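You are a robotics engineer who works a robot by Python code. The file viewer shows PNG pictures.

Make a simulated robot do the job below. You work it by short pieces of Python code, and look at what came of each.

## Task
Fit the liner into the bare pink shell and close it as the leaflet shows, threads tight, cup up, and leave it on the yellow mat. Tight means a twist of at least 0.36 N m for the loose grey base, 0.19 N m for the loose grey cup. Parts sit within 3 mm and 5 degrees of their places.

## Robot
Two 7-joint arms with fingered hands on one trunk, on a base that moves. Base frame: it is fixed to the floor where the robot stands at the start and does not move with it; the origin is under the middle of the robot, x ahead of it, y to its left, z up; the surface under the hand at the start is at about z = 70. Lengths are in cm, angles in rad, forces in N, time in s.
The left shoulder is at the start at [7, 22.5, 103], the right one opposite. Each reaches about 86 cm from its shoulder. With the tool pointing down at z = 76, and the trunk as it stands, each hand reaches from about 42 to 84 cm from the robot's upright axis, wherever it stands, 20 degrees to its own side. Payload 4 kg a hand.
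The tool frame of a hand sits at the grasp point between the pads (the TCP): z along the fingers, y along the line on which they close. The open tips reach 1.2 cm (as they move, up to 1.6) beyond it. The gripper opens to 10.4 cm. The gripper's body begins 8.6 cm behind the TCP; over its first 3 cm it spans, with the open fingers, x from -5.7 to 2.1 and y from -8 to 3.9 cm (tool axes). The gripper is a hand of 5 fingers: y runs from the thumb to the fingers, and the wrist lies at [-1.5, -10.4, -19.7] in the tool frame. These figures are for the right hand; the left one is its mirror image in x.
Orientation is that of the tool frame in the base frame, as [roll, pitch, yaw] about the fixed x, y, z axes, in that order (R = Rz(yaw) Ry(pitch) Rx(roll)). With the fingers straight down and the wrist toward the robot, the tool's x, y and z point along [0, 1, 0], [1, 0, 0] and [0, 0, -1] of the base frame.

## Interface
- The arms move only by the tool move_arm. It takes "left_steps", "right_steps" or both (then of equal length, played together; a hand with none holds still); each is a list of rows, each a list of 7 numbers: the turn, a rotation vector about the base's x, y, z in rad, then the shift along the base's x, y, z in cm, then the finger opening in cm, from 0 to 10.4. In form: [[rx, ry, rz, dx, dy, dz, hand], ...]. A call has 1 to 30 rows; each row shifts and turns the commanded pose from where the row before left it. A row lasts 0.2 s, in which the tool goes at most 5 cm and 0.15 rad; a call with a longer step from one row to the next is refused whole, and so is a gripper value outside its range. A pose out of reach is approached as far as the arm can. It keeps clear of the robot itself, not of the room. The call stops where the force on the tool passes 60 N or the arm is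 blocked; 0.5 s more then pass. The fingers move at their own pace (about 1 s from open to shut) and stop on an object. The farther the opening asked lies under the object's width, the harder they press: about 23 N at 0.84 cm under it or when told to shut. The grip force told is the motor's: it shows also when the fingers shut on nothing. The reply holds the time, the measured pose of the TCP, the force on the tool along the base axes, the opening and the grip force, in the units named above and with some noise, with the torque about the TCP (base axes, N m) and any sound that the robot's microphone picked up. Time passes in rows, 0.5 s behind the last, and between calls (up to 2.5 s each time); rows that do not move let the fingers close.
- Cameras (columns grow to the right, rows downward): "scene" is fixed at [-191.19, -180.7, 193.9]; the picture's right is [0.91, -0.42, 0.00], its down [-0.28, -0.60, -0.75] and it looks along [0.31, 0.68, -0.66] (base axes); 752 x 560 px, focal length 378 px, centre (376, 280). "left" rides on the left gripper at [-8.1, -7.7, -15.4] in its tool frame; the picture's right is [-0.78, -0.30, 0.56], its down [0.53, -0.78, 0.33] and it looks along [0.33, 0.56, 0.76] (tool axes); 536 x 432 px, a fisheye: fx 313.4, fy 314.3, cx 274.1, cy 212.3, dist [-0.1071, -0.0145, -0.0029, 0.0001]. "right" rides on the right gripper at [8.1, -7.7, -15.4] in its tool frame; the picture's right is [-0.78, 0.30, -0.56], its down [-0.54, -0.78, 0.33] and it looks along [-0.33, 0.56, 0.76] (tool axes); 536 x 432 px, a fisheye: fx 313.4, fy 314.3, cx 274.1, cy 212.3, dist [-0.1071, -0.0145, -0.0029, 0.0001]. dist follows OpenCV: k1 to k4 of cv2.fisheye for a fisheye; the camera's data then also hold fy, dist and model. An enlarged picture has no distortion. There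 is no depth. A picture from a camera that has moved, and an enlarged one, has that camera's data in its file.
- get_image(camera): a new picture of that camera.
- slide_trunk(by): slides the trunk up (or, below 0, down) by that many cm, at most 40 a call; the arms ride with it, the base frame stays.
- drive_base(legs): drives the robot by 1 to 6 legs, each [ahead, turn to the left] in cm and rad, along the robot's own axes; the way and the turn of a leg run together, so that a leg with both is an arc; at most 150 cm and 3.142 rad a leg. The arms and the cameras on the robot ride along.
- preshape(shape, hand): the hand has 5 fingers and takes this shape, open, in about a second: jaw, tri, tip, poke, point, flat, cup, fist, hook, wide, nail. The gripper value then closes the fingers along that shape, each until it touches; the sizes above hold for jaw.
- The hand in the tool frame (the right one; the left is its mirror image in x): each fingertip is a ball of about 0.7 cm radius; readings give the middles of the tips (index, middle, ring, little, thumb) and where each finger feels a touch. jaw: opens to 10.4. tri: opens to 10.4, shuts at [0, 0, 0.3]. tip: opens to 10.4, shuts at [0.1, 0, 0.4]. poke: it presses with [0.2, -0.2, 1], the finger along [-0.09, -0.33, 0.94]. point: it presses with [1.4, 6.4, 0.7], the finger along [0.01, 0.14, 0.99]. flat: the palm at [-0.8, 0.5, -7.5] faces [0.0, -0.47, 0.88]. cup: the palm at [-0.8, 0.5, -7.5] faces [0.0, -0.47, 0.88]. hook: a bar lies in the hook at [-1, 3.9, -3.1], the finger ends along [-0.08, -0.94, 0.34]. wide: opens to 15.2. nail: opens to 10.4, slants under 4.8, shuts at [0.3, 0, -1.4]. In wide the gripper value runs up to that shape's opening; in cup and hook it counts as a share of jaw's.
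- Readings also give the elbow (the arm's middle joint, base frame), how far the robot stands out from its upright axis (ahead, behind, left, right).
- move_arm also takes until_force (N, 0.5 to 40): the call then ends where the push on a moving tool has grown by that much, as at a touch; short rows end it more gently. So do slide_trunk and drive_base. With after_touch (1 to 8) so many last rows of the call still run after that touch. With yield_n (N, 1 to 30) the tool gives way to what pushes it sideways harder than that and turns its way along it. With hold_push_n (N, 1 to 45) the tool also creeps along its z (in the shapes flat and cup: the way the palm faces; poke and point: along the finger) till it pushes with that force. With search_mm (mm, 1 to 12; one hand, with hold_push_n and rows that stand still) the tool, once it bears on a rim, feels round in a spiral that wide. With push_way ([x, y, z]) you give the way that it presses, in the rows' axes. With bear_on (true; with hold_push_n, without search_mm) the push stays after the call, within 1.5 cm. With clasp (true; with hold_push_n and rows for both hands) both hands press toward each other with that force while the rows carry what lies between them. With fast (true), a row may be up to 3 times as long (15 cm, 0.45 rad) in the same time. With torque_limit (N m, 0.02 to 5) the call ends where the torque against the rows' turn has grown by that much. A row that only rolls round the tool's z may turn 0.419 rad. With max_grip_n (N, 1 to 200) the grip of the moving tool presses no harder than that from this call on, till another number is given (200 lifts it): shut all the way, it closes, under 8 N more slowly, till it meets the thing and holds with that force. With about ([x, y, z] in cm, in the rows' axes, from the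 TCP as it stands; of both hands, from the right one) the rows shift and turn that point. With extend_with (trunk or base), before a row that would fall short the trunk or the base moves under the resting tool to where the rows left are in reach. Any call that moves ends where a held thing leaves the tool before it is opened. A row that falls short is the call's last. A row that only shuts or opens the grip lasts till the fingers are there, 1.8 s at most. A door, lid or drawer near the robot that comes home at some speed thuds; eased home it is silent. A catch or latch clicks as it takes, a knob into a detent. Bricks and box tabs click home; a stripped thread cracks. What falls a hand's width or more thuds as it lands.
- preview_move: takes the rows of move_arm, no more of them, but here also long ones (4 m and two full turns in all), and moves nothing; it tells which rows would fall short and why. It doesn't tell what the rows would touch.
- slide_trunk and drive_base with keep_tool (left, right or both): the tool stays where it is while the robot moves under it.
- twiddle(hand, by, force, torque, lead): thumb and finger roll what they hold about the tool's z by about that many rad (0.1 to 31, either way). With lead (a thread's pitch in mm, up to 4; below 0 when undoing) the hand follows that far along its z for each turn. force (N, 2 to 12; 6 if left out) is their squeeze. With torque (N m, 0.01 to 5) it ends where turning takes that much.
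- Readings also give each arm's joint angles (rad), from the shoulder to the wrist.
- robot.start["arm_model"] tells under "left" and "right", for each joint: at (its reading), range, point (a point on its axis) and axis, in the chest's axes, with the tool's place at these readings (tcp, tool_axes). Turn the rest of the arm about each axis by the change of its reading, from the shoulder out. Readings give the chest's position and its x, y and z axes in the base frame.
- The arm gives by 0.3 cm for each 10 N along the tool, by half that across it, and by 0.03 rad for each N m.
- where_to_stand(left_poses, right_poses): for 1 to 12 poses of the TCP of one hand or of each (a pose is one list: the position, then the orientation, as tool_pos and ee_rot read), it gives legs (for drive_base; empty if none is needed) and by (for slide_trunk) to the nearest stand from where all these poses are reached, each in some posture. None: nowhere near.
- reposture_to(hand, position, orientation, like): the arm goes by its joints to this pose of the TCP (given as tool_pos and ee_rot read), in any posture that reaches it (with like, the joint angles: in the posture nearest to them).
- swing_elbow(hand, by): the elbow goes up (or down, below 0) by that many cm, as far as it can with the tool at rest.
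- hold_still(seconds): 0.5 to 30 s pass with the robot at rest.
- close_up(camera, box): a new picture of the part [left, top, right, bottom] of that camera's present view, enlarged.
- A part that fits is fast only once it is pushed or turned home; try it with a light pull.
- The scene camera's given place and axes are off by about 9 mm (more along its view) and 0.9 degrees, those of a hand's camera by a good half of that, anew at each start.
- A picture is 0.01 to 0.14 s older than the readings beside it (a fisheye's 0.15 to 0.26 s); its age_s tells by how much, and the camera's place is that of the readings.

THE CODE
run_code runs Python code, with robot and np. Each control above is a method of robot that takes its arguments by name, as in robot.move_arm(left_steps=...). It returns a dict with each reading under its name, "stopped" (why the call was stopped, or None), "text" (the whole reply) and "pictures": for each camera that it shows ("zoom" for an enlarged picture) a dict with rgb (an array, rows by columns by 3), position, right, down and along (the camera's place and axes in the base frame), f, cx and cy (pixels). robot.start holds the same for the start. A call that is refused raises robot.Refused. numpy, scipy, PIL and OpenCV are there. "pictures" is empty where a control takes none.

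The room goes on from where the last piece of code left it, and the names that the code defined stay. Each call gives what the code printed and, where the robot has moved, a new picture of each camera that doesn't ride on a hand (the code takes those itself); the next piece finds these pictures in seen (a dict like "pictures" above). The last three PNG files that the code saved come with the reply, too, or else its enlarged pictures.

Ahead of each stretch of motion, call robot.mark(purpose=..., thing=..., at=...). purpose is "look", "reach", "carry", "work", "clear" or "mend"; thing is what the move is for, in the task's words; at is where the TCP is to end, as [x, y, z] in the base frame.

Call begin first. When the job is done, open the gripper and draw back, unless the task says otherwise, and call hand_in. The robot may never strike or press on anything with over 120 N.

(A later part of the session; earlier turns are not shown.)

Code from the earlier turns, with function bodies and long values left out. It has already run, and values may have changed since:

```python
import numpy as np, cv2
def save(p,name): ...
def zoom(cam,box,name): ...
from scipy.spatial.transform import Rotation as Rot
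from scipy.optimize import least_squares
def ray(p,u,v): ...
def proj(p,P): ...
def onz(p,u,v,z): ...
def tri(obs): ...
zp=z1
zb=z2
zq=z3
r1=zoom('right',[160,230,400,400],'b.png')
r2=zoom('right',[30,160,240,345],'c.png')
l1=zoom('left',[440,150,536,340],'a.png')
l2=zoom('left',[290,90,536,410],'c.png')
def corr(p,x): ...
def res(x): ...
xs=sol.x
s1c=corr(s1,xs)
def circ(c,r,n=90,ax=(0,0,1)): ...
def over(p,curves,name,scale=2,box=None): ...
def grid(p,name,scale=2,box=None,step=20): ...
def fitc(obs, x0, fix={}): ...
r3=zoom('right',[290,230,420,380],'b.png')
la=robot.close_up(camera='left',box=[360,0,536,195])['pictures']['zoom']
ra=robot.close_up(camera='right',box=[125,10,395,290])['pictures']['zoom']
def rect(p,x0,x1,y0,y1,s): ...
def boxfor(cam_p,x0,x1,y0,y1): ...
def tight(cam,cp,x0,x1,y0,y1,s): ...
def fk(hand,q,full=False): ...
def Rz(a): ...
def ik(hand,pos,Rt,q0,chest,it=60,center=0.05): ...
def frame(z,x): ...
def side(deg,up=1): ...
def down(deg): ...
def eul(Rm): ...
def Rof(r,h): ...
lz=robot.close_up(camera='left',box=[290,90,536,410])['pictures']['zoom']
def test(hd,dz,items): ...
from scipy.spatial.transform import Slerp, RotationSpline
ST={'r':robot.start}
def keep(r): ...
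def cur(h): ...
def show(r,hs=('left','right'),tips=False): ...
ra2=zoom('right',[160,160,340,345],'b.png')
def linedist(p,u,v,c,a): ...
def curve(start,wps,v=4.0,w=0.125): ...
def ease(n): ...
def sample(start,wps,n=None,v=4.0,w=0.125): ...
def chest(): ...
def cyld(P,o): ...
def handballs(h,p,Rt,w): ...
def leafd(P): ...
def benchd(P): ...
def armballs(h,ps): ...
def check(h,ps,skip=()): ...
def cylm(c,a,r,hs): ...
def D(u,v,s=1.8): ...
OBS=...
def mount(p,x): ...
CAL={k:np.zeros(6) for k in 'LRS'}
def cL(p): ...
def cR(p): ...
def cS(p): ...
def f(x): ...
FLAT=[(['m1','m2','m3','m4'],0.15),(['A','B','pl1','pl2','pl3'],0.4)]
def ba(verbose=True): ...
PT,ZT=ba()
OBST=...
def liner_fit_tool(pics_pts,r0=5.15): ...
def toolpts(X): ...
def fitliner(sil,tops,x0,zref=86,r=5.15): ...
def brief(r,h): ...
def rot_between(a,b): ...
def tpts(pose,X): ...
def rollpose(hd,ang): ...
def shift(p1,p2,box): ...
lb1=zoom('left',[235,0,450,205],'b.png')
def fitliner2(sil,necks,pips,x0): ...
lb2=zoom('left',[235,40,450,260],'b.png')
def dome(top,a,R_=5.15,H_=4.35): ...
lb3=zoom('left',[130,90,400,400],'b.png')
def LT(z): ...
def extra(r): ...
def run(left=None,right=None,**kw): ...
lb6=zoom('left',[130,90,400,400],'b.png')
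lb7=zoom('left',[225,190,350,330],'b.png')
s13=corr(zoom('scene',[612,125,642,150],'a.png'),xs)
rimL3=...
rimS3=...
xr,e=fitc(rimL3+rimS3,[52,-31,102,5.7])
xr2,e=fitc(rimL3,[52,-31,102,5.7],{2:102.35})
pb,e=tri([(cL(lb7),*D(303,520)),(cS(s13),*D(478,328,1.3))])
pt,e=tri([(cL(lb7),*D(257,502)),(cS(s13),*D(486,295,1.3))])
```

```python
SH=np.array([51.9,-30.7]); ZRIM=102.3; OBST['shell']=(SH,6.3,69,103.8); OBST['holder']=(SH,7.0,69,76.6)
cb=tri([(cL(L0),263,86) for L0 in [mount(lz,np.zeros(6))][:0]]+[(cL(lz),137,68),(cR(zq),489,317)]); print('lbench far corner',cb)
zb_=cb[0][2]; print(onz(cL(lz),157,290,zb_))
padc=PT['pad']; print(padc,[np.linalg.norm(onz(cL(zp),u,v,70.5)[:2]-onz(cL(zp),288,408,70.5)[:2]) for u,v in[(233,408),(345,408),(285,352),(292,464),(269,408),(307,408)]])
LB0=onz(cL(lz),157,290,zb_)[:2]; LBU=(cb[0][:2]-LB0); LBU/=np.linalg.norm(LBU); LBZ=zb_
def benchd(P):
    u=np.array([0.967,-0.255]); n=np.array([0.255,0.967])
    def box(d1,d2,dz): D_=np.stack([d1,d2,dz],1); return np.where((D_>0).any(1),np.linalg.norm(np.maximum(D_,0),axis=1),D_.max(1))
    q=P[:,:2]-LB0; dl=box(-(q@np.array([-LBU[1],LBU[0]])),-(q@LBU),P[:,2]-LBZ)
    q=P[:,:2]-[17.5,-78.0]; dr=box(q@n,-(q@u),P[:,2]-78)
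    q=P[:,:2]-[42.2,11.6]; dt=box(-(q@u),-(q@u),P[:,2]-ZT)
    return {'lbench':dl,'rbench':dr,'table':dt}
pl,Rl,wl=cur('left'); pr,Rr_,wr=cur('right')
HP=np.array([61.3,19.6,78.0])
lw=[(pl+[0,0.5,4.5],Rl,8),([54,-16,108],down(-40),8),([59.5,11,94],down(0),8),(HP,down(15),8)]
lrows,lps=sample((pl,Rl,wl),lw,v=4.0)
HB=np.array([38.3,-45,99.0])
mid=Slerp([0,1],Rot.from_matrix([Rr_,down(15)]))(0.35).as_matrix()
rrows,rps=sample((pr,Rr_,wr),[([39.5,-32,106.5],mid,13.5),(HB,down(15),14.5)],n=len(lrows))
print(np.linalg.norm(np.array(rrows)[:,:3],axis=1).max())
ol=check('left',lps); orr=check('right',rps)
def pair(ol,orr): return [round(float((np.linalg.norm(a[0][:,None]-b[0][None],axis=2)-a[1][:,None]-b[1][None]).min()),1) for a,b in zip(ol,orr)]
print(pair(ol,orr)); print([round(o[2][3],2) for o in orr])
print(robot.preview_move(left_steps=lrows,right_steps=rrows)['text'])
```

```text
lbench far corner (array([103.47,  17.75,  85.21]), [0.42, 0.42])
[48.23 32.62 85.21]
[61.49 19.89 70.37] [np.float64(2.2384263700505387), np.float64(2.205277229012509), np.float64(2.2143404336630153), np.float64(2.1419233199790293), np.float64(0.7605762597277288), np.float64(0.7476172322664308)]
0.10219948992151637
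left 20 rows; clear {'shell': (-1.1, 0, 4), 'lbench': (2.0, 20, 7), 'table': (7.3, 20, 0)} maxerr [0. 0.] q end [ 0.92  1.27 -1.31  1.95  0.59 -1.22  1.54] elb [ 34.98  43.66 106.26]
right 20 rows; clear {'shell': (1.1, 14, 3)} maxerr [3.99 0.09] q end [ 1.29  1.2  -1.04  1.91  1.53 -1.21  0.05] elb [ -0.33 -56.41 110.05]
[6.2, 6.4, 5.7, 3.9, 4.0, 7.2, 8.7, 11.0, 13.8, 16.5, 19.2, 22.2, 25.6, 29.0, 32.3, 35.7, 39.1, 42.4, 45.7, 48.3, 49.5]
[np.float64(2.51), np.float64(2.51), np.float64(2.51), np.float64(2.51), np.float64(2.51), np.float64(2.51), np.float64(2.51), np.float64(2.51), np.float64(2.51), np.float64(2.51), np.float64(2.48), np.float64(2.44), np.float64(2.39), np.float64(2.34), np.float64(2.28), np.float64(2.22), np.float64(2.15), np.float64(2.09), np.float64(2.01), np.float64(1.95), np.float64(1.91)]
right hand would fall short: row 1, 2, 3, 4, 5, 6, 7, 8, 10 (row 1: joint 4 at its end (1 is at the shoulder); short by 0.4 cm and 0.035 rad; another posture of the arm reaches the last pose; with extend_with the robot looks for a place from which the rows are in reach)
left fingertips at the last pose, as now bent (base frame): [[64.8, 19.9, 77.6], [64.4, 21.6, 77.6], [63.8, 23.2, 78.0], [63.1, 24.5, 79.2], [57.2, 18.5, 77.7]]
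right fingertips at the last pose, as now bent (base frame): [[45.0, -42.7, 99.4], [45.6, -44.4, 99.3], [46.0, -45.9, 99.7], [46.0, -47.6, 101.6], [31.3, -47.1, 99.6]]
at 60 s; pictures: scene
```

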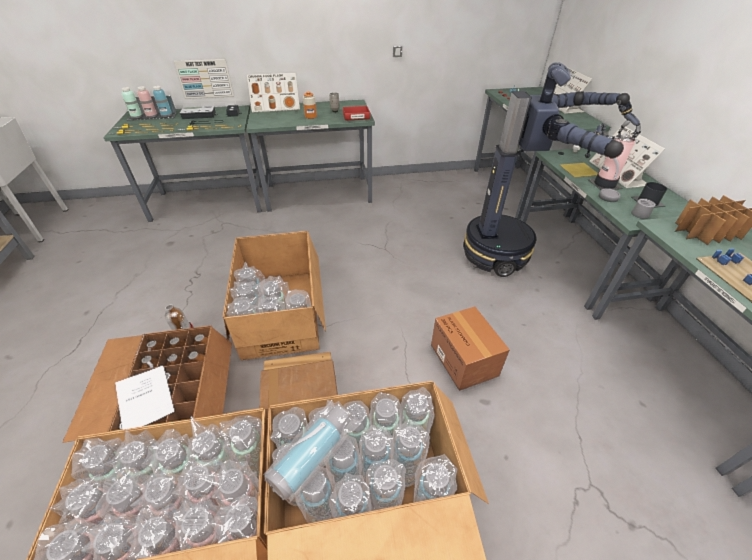

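```python
WO={'right':np.array([-1.5,-10.4,-19.7]),'left':np.array([1.5,-10.4,-19.7])}
HP=np.array([60.6,18.3,78.5])
lw=[(pl+[0,0.5,4.5],Rl,8),([54,-16,108],down(-42),8),([58.5,10,94],down(-15),8),(HP,down(-5),8)]
lrows,lps=sample((pl,Rl,wl),lw,v=4.0)
HB=np.array([37.5,-45.5,99.0]); RB=down(5)
sl=Slerp([0,1],Rot.from_matrix([Rr_,RB]))
w0=pr+Rr_@WO['right']; w1=HB+RB@WO['right']; print(w0,w1)
wp=[]
for s,bump in ((0.25,[0,-2,5]),(0.5,[-1,-2.5,6]),(0.75,[-1,-1.5,4])):
    Rm=sl(s).as_matrix(); wp.append((w0+(w1-w0)*s+bump-Rm@WO['right'],Rm,13.5)); print(wp[-1][0])
rrows,rps=sample((pr,Rr_,wr),wp+[(HB,RB,14.5)],n=len(lrows))
print(len(rrows),np.linalg.norm(np.array(rrows)[:,:3],axis=1).max())
ol=check('left',lps); orr=check('right',rps)
print(pair(ol,orr)); print([round(float(o[2][3]),2) for o in orr])
print(robot.preview_move(left_steps=lrows,right_steps=rrows)['text'])
```

```text
[ 19.9  -29.65 105.04] [ 27.27 -47.9  118.7 ]
[ 43.37 -37.15 108.  ]
[ 41.6  -43.75 106.44]
[ 39.32 -46.11 102.7 ]
20 0.10624625779777543
left 20 rows; clear {'shell': (-1.1, 0, 4), 'lbench': (4.2, 20, 7), 'table': (7.8, 20, 0)} maxerr [0. 0.] q end [ 0.88  1.34 -1.27  1.98  0.65 -0.97  1.22] elb [ 33.41  45.1  107.35]
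right 20 rows; clear {'shell': (2.5, 3, 3)} maxerr [0. 0.] q end [ 1.28  1.23 -1.04  1.99  1.42 -1.22  0.28] elb [ -1.42 -56.46 110.29]
[6.2, 5.5, 3.3, 1.3, 5.1, 8.4, 13.3, 17.5, 21.1, 24.7, 28.1, 31.5, 34.9, 38.1, 40.5, 42.4, 44.5, 46.7, 49.1, 51.0, 51.9]
[2.51, 2.51, 2.5, 2.48, 2.45, 2.42, 2.39, 2.36, 2.33, 2.31, 2.28, 2.25, 2.22, 2.19, 2.16, 2.13, 2.09, 2.06, 2.03, 2.0, 1.99]
every row is in reach
left fingertips at the last pose, as now bent (base frame): [[64.0, 17.4, 78.1], [64.2, 19.1, 78.1], [64.1, 20.8, 78.5], [63.9, 22.3, 79.7], [56.4, 18.7, 78.2]]
right fingertips at the last pose, as now bent (base frame): [[44.5, -44.4, 99.4], [44.8, -46.1, 99.3], [44.9, -47.7, 99.7], [44.7, -49.3, 101.6], [30.2, -46.3, 99.5]]
at 60 s; pictures: scene
```

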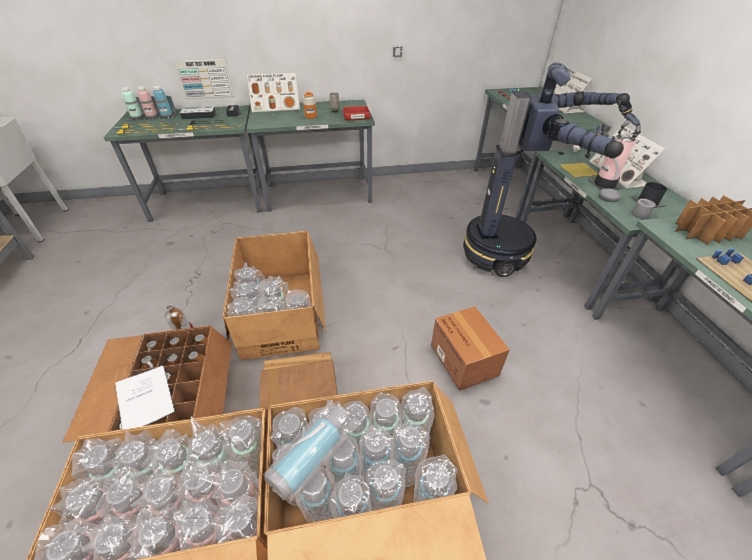

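```python
rrows,rps=sample((pr,Rr_,wr),wp+[(HB,RB,14.5)],n=16)
rrows=[[0]*6+[13.0]]*4+rrows; rps=[rps[0]]*4+rps
print(np.linalg.norm(np.array(rrows)[:,:3],axis=1).max(),pair(ol,armballs('right',rps)))
robot.mark(purpose='reach',thing='black pad',at=[61.5,19.9,71.2])
r=run(left=lrows,right=rrows,max_grip_n=200); show(r)
r=keep(robot.preshape(shape='nail',hand='left')); extra(r); print(r['left_fingertips'],r['left_width'])
L=robot.get_image(camera='left')['pictures']['left']; save(L,'l.png')
R=robot.get_image(camera='right')['pictures']['right']; save(R,'r.png')
```

```text
0.13575910718604633 [6.2, 6.8, 6.6, 5.3, 3.7, 4.8, 9.2, 11.5, 15.6, 20.1, 24.2, 28.5, 32.4, 36.1, 39.5, 42.5, 44.5, 46.7, 49.0, 51.0, 51.9]
t 65.6 stopped None
left pos [60.64, 18.22, 78.47] rot [-3.14, 0.002, 1.482] F [0.4, 0.4, 0.0] T [0.01, -0.01, 0.01] w 7.92 g 0.1
   q [1.051, 1.344, -1.477, 1.97, 0.644, -0.939, 1.265] elb [33.81, 44.97, 108.73]
right pos [37.4, -45.83, 98.97] rot [-3.141, 0.001, 1.657] F [0.5, -0.1, -0.3] T [-0.02, -0.02, 0.02] w 14.59 g 0.0
   q [2.086, 1.251, -2.002, 1.984, 1.559, -0.941, 0.297] elb [-2.73, -55.82, 118.42]
   left joints allow a turn about the tool's z of [0.524, -2.094]
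   right joints allow a turn about the tool's z of [2.967, -3.142]
[[0.03, 5.84, 0.18], [0.96, -0.34, -4.49], [2.51, -0.64, -5.04], [3.69, -1.0, -5.6], [-0.01, -5.94, 0.21]] 9.93
at 67 s; pictures: scene, l.png, r.png
```

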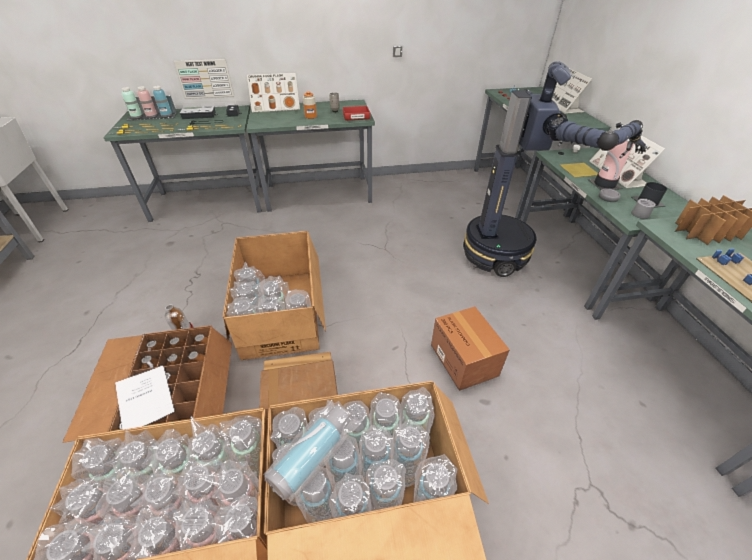

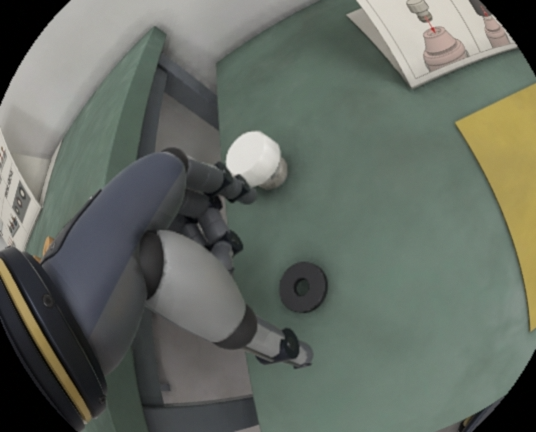

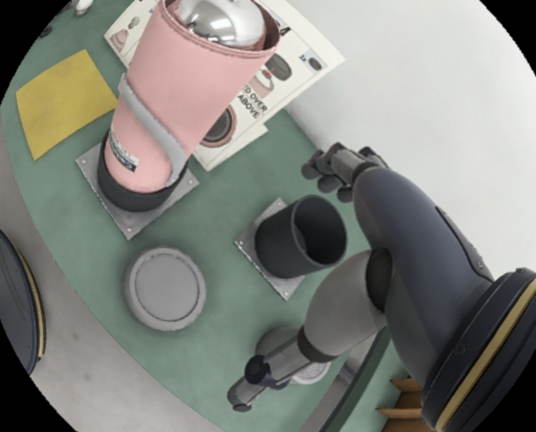

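```python
lc1=zoom('left',[215,115,345,325],'a.png'); grid(lc1,'a.png',1.8,step=40)
lc2=zoom('left',[390,20,536,340],'b.png'); grid(lc2,'b.png',1.8,step=40)
rf1=zoom('right',[70,140,310,340],'c.png'); grid(rf1,'c.png',1.8,step=40)
```

```text
2.37 times; it has an f, cx and cy of its own (536, 536, 3)
0.57 times; it has an f, cx and cy of its own (536, 536, 3)
1.60 times; it has an f, cx and cy of its own (536, 536, 3)
at 67 s; pictures: a.png, b.png, c.png
```

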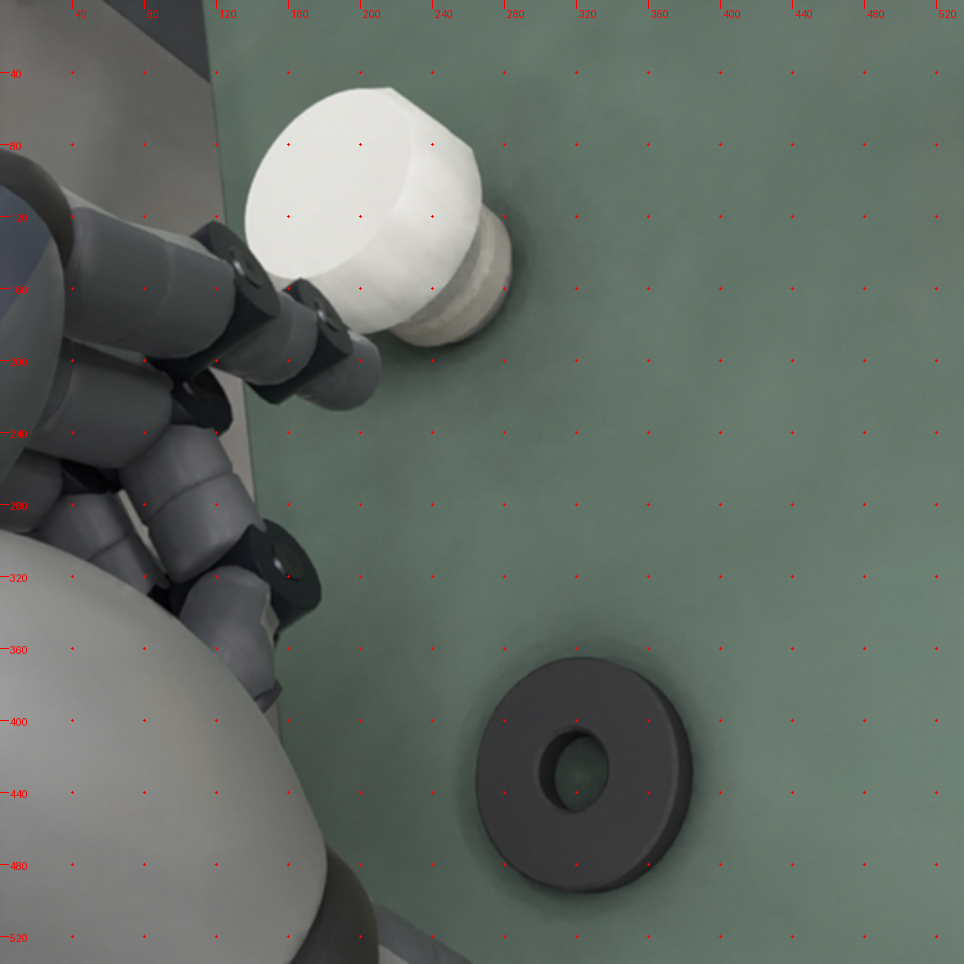

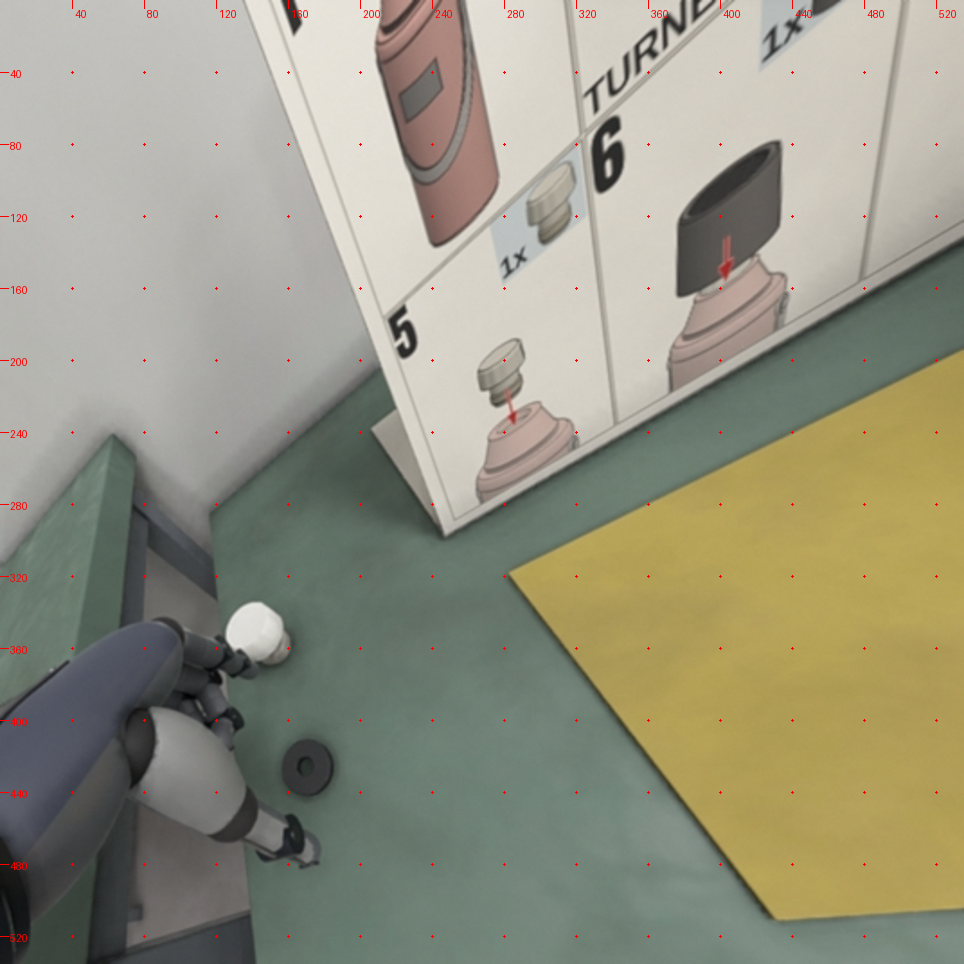

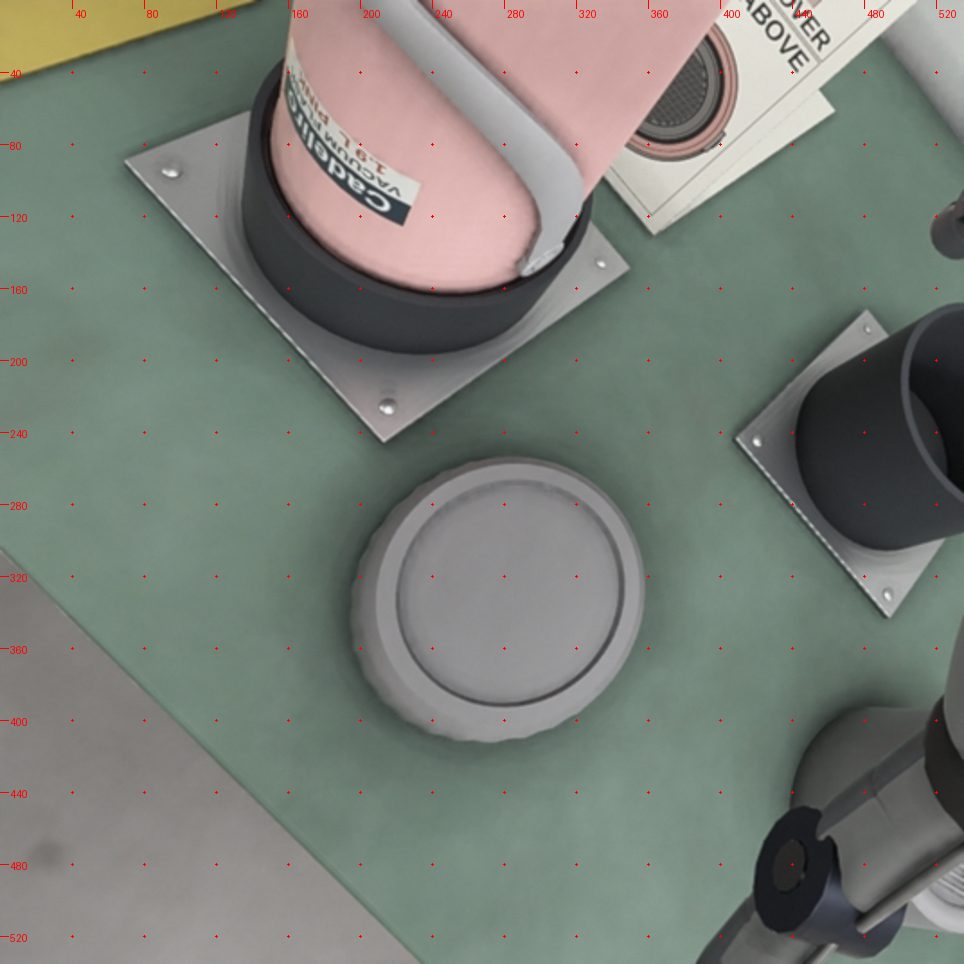

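```python
def add(n,c,p,uv): OBS.setdefault(n,[]).append((c,p,uv))
add('pad','L',lc1,D(573,769)); add('stop','L',lc1,D(328,184))
for n,uv in dict(m2=(509,573),m1=(775,919),BL=(444,535)).items(): add(n,'L',lc2,D(*uv))
for n,uv in dict(pl1=(124,160),pl1s=(171,170),pl3=(385,440),A=(736,438),A2=(757,441),B=(889,615),B2=(888,595)).items(): add(n,'R',rf1,D(*uv))
for n,uv in dict(A=(810,285),B=(869,109),A2=(799,271),B2=(852,121),pl1=(919,801),pl1s=(901,766),m3=(668,762)).items(): add(n,'L',lb6,D(*uv))
for n,uv in dict(A=(850,369),B=(894,228),A2=(842,356),B2=(880,237)).items(): add(n,'L',lb3,D(*uv))
add('base','R',rf1,D(510,591)); add('base','R',zb,(138,273)); add('base','R',ra2,D(235,733)); add('base','L',lb1,D(778,807)); add('base','S',s1c,(233,370))
add('cup','R',zb,(404,358)); add('cup','S',s1c,(444,429)); add('cup','L',lb2,D(810,324))
PT,ZT=ba()
for n in('pad','stop','base','cup'): print(n,PT[n],tri([(mount(p,CAL[c]),*uv) for c,p,uv in OBS[n]])[1])
zt=PT['pad'][2]
print(fitc([(cL(lc1),*D(u,v)) for u,v in[(476,775),(500,700),(575,658),(650,685),(679,770),(650,850),(570,888),(500,855)]],[61.5,20,zt,2.2],{2:zt}))
print(fitc([(cL(lc1),*D(u,v)) for u,v in[(660,688),(685,730),(693,775),(680,830),(640,877),(590,892)]],[61.5,20,zt,2.2],{3:2.2}))
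over(cR(rf1),[circ(PT['base'],5.65),circ(PT['base']-[0,0,1],6.2),circ([*PT['base'][:2],ZT],6.2)],'c.png',3,box=[170,230,390,440])
```

```text
L [-0.35 -0.1   0.12  0.89 -0.03  0.15] sd [0.12 0.13 0.13 0.14 0.15 0.13]
R [ 0.01 -0.4  -0.35  0.14 -0.24 -0.07] sd [0.17 0.15 0.11 0.15 0.15 0.12]
S [-0.03  0.1  -0.29  0.18 -0.93  0.81] sd [0.19 0.18 0.22 0.88 1.19 0.93]
table 70.09983081941336 0.14277638989760386
{'A': [52.79, -50.44, 70.5], 'A2': [53.42, -51.59, 70.61], 'B': [49.37, -63.81, 70.5], 'B2': [50.44, -63.19, 70.46], 'C': [74.55, -43.85, 96.4], 'Dd': [73.11, -42.68, 93.85], 'E': [76.56, -92.85, 77.9], 'm3': [59.69, -19.28, 70.26], 'pl1': [46.05, -20.95, 70.51], 'pl1s': [46.8, -22.37, 70.75], 'pl2': [61.31, -24.92, 70.49], 'pl3': [42.09, -36.31, 70.51], 'm1': [45.5, 4.85, 70.24], 'm2': [64.64, -0.07, 70.24], 'm4': [40.5, -14.39, 70.24], 'BL': [70.74, 0.31, 70.38], 'TL': [85.0, -3.63, 96.28], 'stop': [73.29, 17.12, 74.92], 'pad': [61.16, 19.55, 70.84], 'base': [38.82, -44.29, 73.5], 'cup': [39.79, -67.05, 78.09]}
pad [61.16 19.55 70.84] [0.08, 0.08, 0.01]
stop [73.29 17.12 74.92] [0.05, 0.09, 0.08]
base [ 38.82 -44.29  73.5 ] [0.13, 0.01, 0.1, 0.15, 0.23]
cup [ 39.79 -67.05  78.09] [0.07, 0.12, 0.16]
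(array([61.16, 19.55, 70.84,  2.17]), array([ 0.  ,  0.02, -0.05,  0.03,  0.01,  0.  , -0.04,  0.02]))
(array([61.34, 19.73, 69.76,  2.2 ]), array([ 0.01, -0.02,  0.  ,  0.  ,  0.01, -0.01]))
at 67 s; pictures: c.png
```

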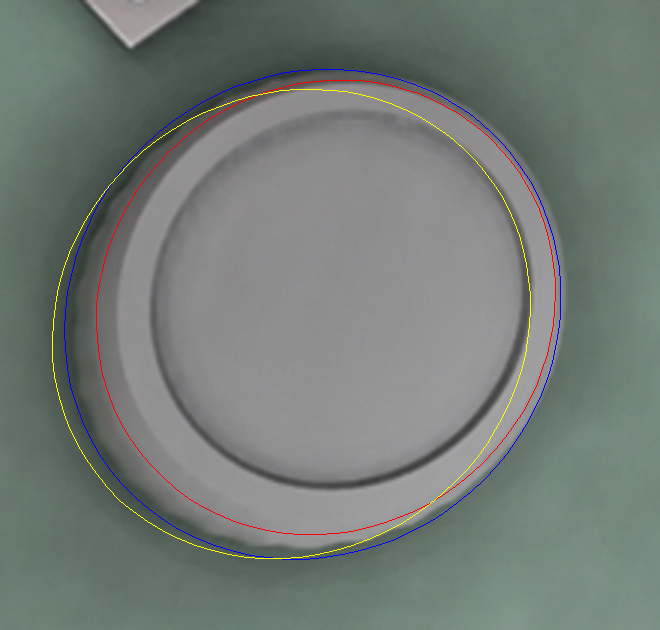

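```python
def ballc(p,P,r):
    d=P-np.array(p['position']); return circ(P,r,ax=d)
lc3=zoom('left',[205,150,335,385],'a.png')
pose=cur('left')[:2]; tips=tpts(pose,ST['r']['left_fingertips'])
q=cL(lc3)
im=[ballc(q,tips[i],0.7) for i in(0,4)]
over(q,im,'a.png',1.8)
over(lc3,[ballc(lc3,tips[i],0.7) for i in(0,4)],'b.png',1.8)
rf2=zoom('right',[205,135,335,425],'c.png')
pose=cur('right')[:2]; tips=tpts(pose,ST['r']['right_fingertips'])
over(cR(rf2),[ballc(cR(rf2),tips[i],0.7) for i in(0,1,2,4)],'c.png',1.8)
```

```text
1.97 times; it has an f, cx and cy of its own (536, 536, 3)
1.46 times; it has an f, cx and cy of its own (536, 536, 3)
at 67 s; pictures: a.png, b.png, c.png
```

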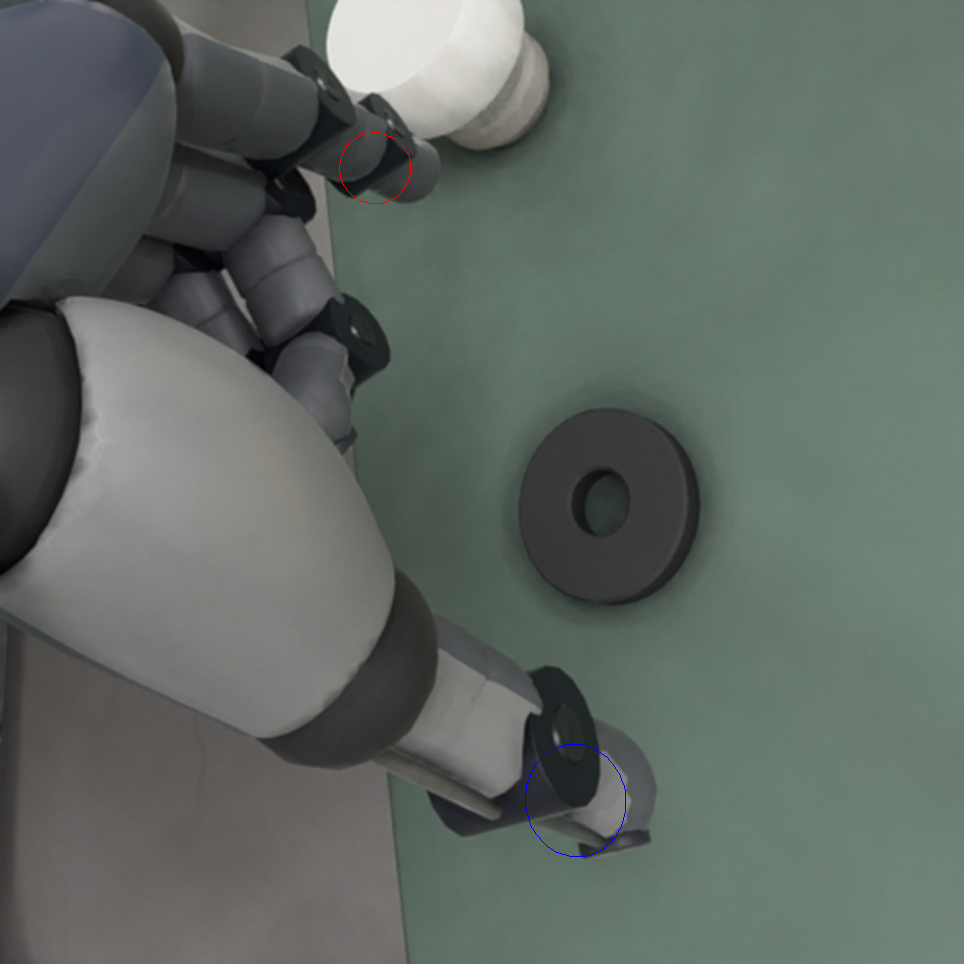

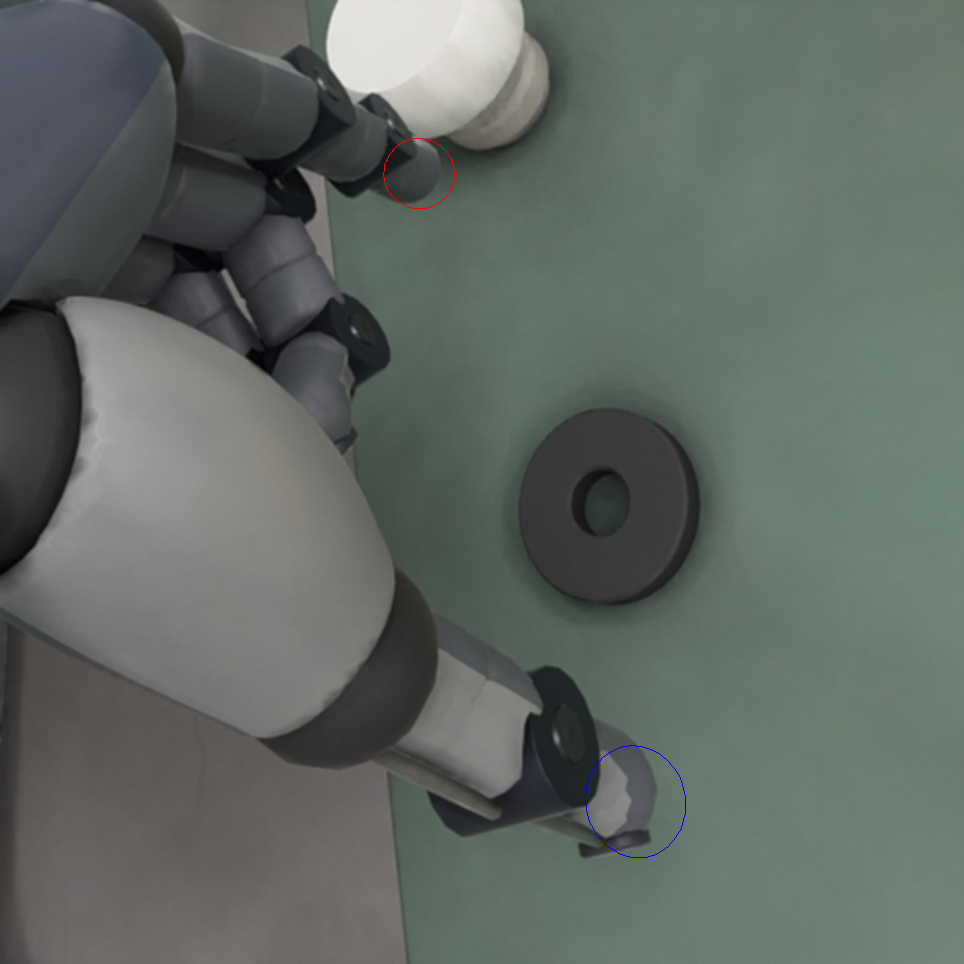

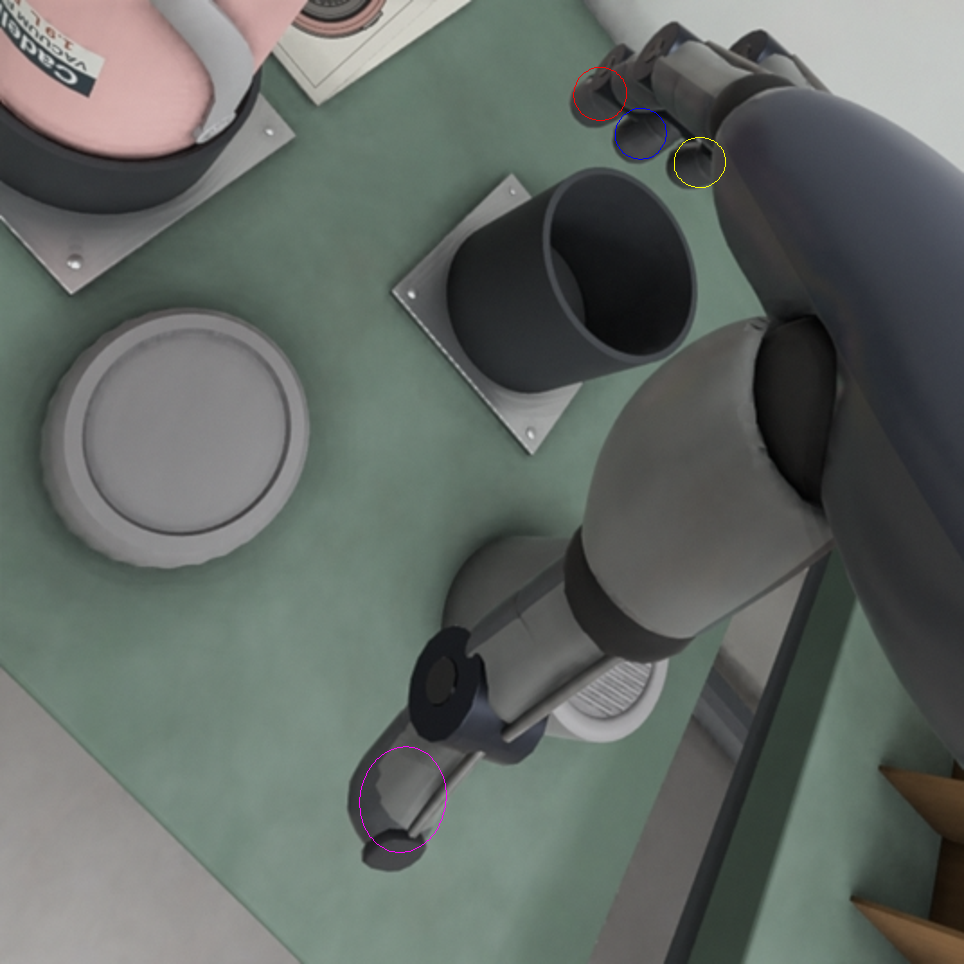

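```python
PRE={id(p) for p in(r1,r2,r3,zb,zp,zq,l1,l2,la,ra,lz)}
tl=tpts(cur('left')[:2],ST['r']['left_fingertips']); tr=tpts(cur('right')[:2],ST['r']['right_fingertips'])
FIX=[('L',lc3,D(404,168),tl[0]),('L',lc3,D(603,783),tl[4]),('R',rf2,D(598,99),tr[0]),('R',rf2,D(639,135),tr[1]),('R',rf2,D(695,163),tr[2]),('R',rf2,D(395,797),tr[4])]
def planar(p,t):
    q=dict(p); Rm=Rz(t[2])
    for k in('right','down','along'): q[k]=Rm@np.array(p[k])
    q['position']=Rm@np.array(p['position'])+[t[0],t[1],0]; return q
def ba(verbose=True):
    names=list(OBS); X0=np.array([tri([(p,*uv) for c,p,uv in OBS[n]])[0] for n in names])
    def rs(q,uv,P,c,s0=0.07):
        oo,d=ray(q,*uv); e=P-oo; dist=np.linalg.norm(e)
        return list(np.cross(e,d)/np.hypot(s0,dist*(0.0025 if c!='S' else 0.0006)))
    def f(x):
        cal=dict(L=x[:6],R=x[6:12],S=x[12:18]); X=x[22:].reshape(-1,3); o=[]
        for n,P in zip(names,X):
            for c,p,uv in OBS[n]:
                q=mount(p,cal[c])
                if id(p) in PRE: q=planar(q,x[19:22])
                o+=rs(q,uv,P,c)
        for c,p,uv,P in FIX: o+=rs(mount(p,cal[c]),uv,P,c,0.08)
        for ns,h in FLAT: o+=[(X[names.index(n)][2]-x[18]-h)/0.07 for n in ns]
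        return np.r_[o,(x[18]-70)/0.5,x[0:3]/0.006,x[3:6]/0.33,x[6:9]/0.006,x[9:12]/0.33,x[12:15]/0.01,x[15:18]/1.0,x[19:21]/0.5,x[21]/0.01]
    s=least_squares(f,np.r_[np.zeros(18),70,np.zeros(3),X0.ravel()],loss='soft_l1')
    CAL.update(L=s.x[:6],R=s.x[6:12],S=s.x[12:18]); PT=dict(zip(names,s.x[22:].reshape(-1,3)))
    cov=np.linalg.inv(s.jac.T@s.jac); sd=np.sqrt(np.diag(cov))
    if verbose:
        for i,k in enumerate('LRS'): print(k,CAL[k]*[57.3,57.3,57.3,1,1,1],'sd',sd[i*6:i*6+6]*[57.3,57.3,57.3,1,1,1])
        print('table',s.x[18],sd[18],'pre',s.x[19:22]*[1,1,57.3],'cost',s.cost,len(s.fun)); print({n:PT[n].round(2).tolist() for n in names})
        for c,p,uv,P in FIX: print(c,(proj(mount(p,CAL[c]),P)[0]-uv)*1.8,end=' ')
    return PT,s.x[18]
PT,ZT=ba()
print(onz(cL(lc1),*D(573,769),ZT+0.65))
```

```text
L [-0.33  0.14 -0.01  0.46  0.12  0.2 ] sd [0.12 0.13 0.12 0.1  0.11 0.12]
R [ 0.06 -0.51 -0.39  0.23 -0.28 -0.18] sd [0.14 0.11 0.11 0.08 0.09 0.09]
S [ 0.02  0.06 -0.35 -0.07 -0.38  0.1 ] sd [0.16 0.16 0.2  0.86 0.93 0.76]
table 69.99785466209562 0.1372697121038137 pre [ 0.12  0.2  -0.04] cost 26.60800412242933 322
{'A': [52.9, -50.43, 70.38], 'A2': [53.56, -51.6, 70.43], 'B': [49.51, -63.84, 70.4], 'B2': [50.63, -63.32, 70.2], 'C': [74.77, -43.75, 96.44], 'Dd': [73.3, -42.61, 93.86], 'E': [76.8, -93.17, 77.91], 'm3': [59.83, -19.12, 70.16], 'pl1': [46.14, -20.79, 70.4], 'pl1s': [46.89, -22.22, 70.68], 'pl2': [61.45, -24.78, 70.39], 'pl3': [42.14, -36.24, 70.41], 'm1': [45.52, 5.13, 70.15], 'm2': [64.82, 0.18, 70.14], 'm4': [40.55, -14.2, 70.14], 'BL': [70.92, 0.58, 70.34], 'TL': [85.58, -3.32, 96.14], 'stop': [73.48, 17.53, 74.87], 'pad': [61.31, 19.98, 70.7], 'base': [38.89, -44.28, 73.39], 'cup': [39.91, -67.09, 78.0]}
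L [-11.84  -7.98] L [-2.19  7.24] R [-0.64 -2.75] R [-1.22  0.86] R [1.56 1.29] R [ 3.84 -1.03] [61.32 19.99 70.65]
at 67 s; pictures: none, as the robot has not moved
```

```python
PP=np.array([61.3,19.92,72.6]); RP=down(-5)
rows,ps=sample(cur('left'),[(PP,RP,5.4)],n=5); check('left',ps)
r=run(left=rows); brief(r,'left')
ld1=zoom('left',[205,170,335,330],'a.png')
pose=cur('left')[:2]; tips=tpts(pose,r['left_fingertips']); q=cL(ld1)
over(q,[circ([61.3,19.92,70.7],2.17),circ([61.3,19.92,70.7],0.73),ballc(q,tips[0],.7),ballc(q,tips[4],.7)],'a.png',1.8)
print(tips[[0,4]])
```

```text
left 5 rows; clear {'lbench': (2.5, 5, 9), 'table': (1.7, 5, 0)} maxerr [0. 0.] q end [ 0.71  1.28 -1.22  1.84  0.53 -0.84  1.25] elb [ 33.43  44.51 105.08]
left pos [61.21, 20.0, 72.67] F None [0.0, -0.1, -0.2] T [-0.02, 0.0, 0.02] w 5.69 g 6.5 stop None
    tips [[0.01, 3.45, -0.84], [0.93, -0.43, -4.67], [2.47, -0.66, -5.49], [3.61, -0.78, -6.17], [0.06, -3.6, -0.71]]
    touch None
3.12 times; it has an f, cx and cy of its own (536, 536, 3)
[[64.65 19.71 73.5 ]
 [57.63 20.38 73.39]]
at 68 s; pictures: scene, a.png
```

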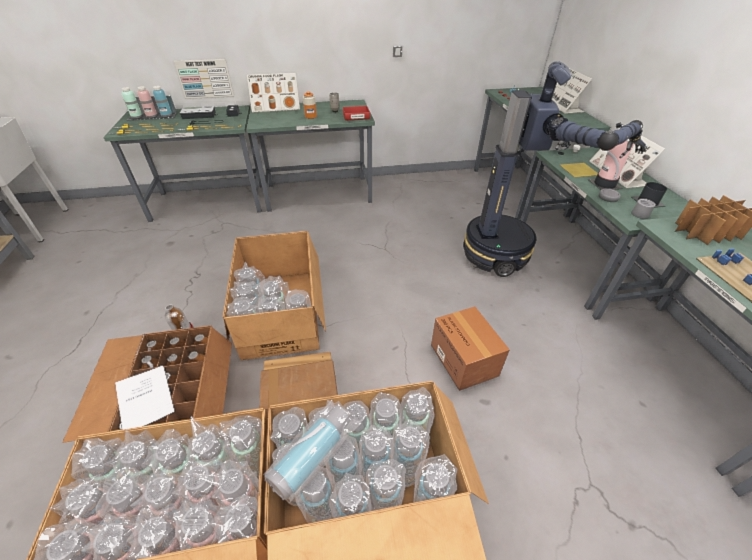

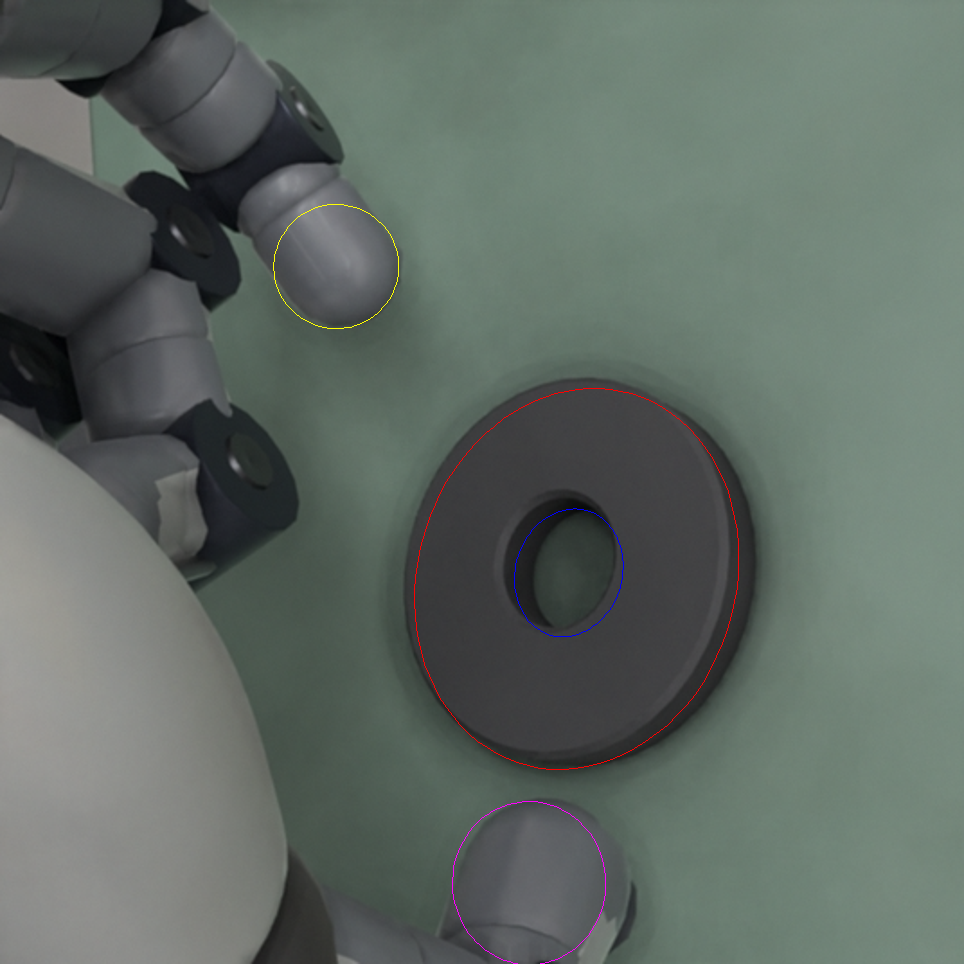

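```python
pc=onz(q,*D(557,562),70.7); print(pc)
p,Rt,w=cur('left')
tgt=np.array([pc[0],pc[1],70.6])-RP@np.array([0.05,-0.08,0])
rows,ps=sample((p,Rt,5.3),[(tgt,RP,5.3)],n=4)
rows+=[[0,0,0,0,0,-0.18,4.85]]*12
r=run(left=rows,until_force=3); brief(r,'left')
ld2=zoom('left',[205,170,335,330],'a.png')
pose=cur('left')[:2]; tips=tpts(pose,r['left_fingertips']); print(tips[[0,4]])
```

```text
[61.48 19.99 70.7 ]
  >> stopped in row 13 (left hand): the force on the tool changed by as much as was asked; the commanded pose now lies on the row's line, as far along as the tool got
left pos [61.63, 19.84, 69.49] F None [0.2, 0.2, 0.2] T [0.0, 0.0, 0.01] w 4.8 g 0.1 stop stopped in row 13 (left hand): the force on the tool changed by as much as was asked; the commanded pose now lies on the row's line, as far along as the tool got
    tips [[-0.13, 3.13, -1.35], [0.93, -0.43, -4.67], [2.55, -0.73, -5.65], [3.62, -0.82, -6.25], [-0.09, -3.28, -1.46]]
    touch [[-0.42, 2.84, -0.63], None, None, None, None]
3.12 times; it has an f, cx and cy of its own (536, 536, 3)
[[64.73 19.42 70.84]
 [58.35 20.04 70.95]]
at 71 s; pictures: scene, a.png
```

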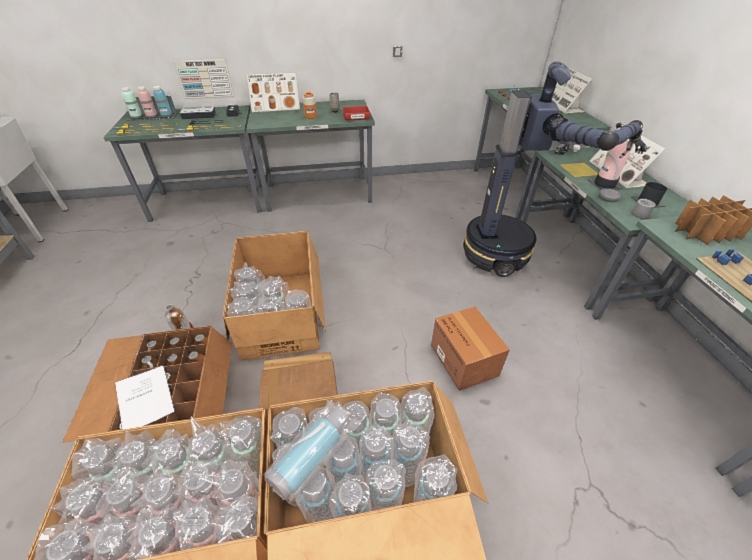

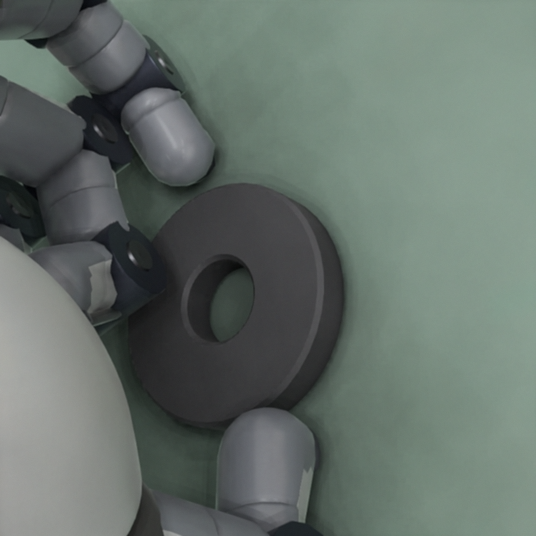

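```python
pc=onz(cL(ld2),218,298,70.75); print(pc, pose[1].T@(pc-pose[0]))
r=run(left=[[0]*7]*3,max_grip_n=5,hold_push_n=3); brief(r,'left')
robot.mark(purpose='carry',thing='black pad',at=[51.9,-30.7,103.3])
r=run(left=[[0,0,0,0,-0.1,0.8,0]]*4); brief(r,'left')
ld3=zoom('left',[215,180,320,310],'a.png'); pose_ld3=cur('left')[:2]; grid(ld3,'a.png',1.8,step=40)
```

```text
[61.4  20.03 70.75] [ 0.18 -0.24 -1.26]
left pos [61.47, 19.89, 69.24] F [-0.11, 0.31, 3.41] [-0.4, 1.0, 3.8] T [-0.02, -0.05, 0.01] w 3.8 g 4.8 stop None
    tips [[-0.18, 2.58, -1.37], [0.88, -0.3, -5.71], [2.52, -0.63, -6.24], [3.72, -0.7, -6.94], [-0.16, -2.67, -1.47]]
    touch [[-0.33, 2.08, -1.24], None, None, None, [-0.12, -2.23, -1.4]]
left pos [61.74, 19.4, 72.38] F None [0.0, 0.7, 0.2] T [0.0, 0.05, 0.01] w 3.76 g 5.3 stop None
    tips [[-0.08, 2.59, -1.4], [0.88, -0.3, -5.71], [2.47, -0.57, -6.32], [3.7, -0.63, -6.95], [-0.16, -2.67, -1.47]]
    touch [[-0.08, 2.12, -1.31], None, None, None, [-0.1, -2.07, -1.25]]
3.93 times; it has an f, cx and cy of its own (536, 536, 3)
at 74 s; pictures: scene, a.png
```

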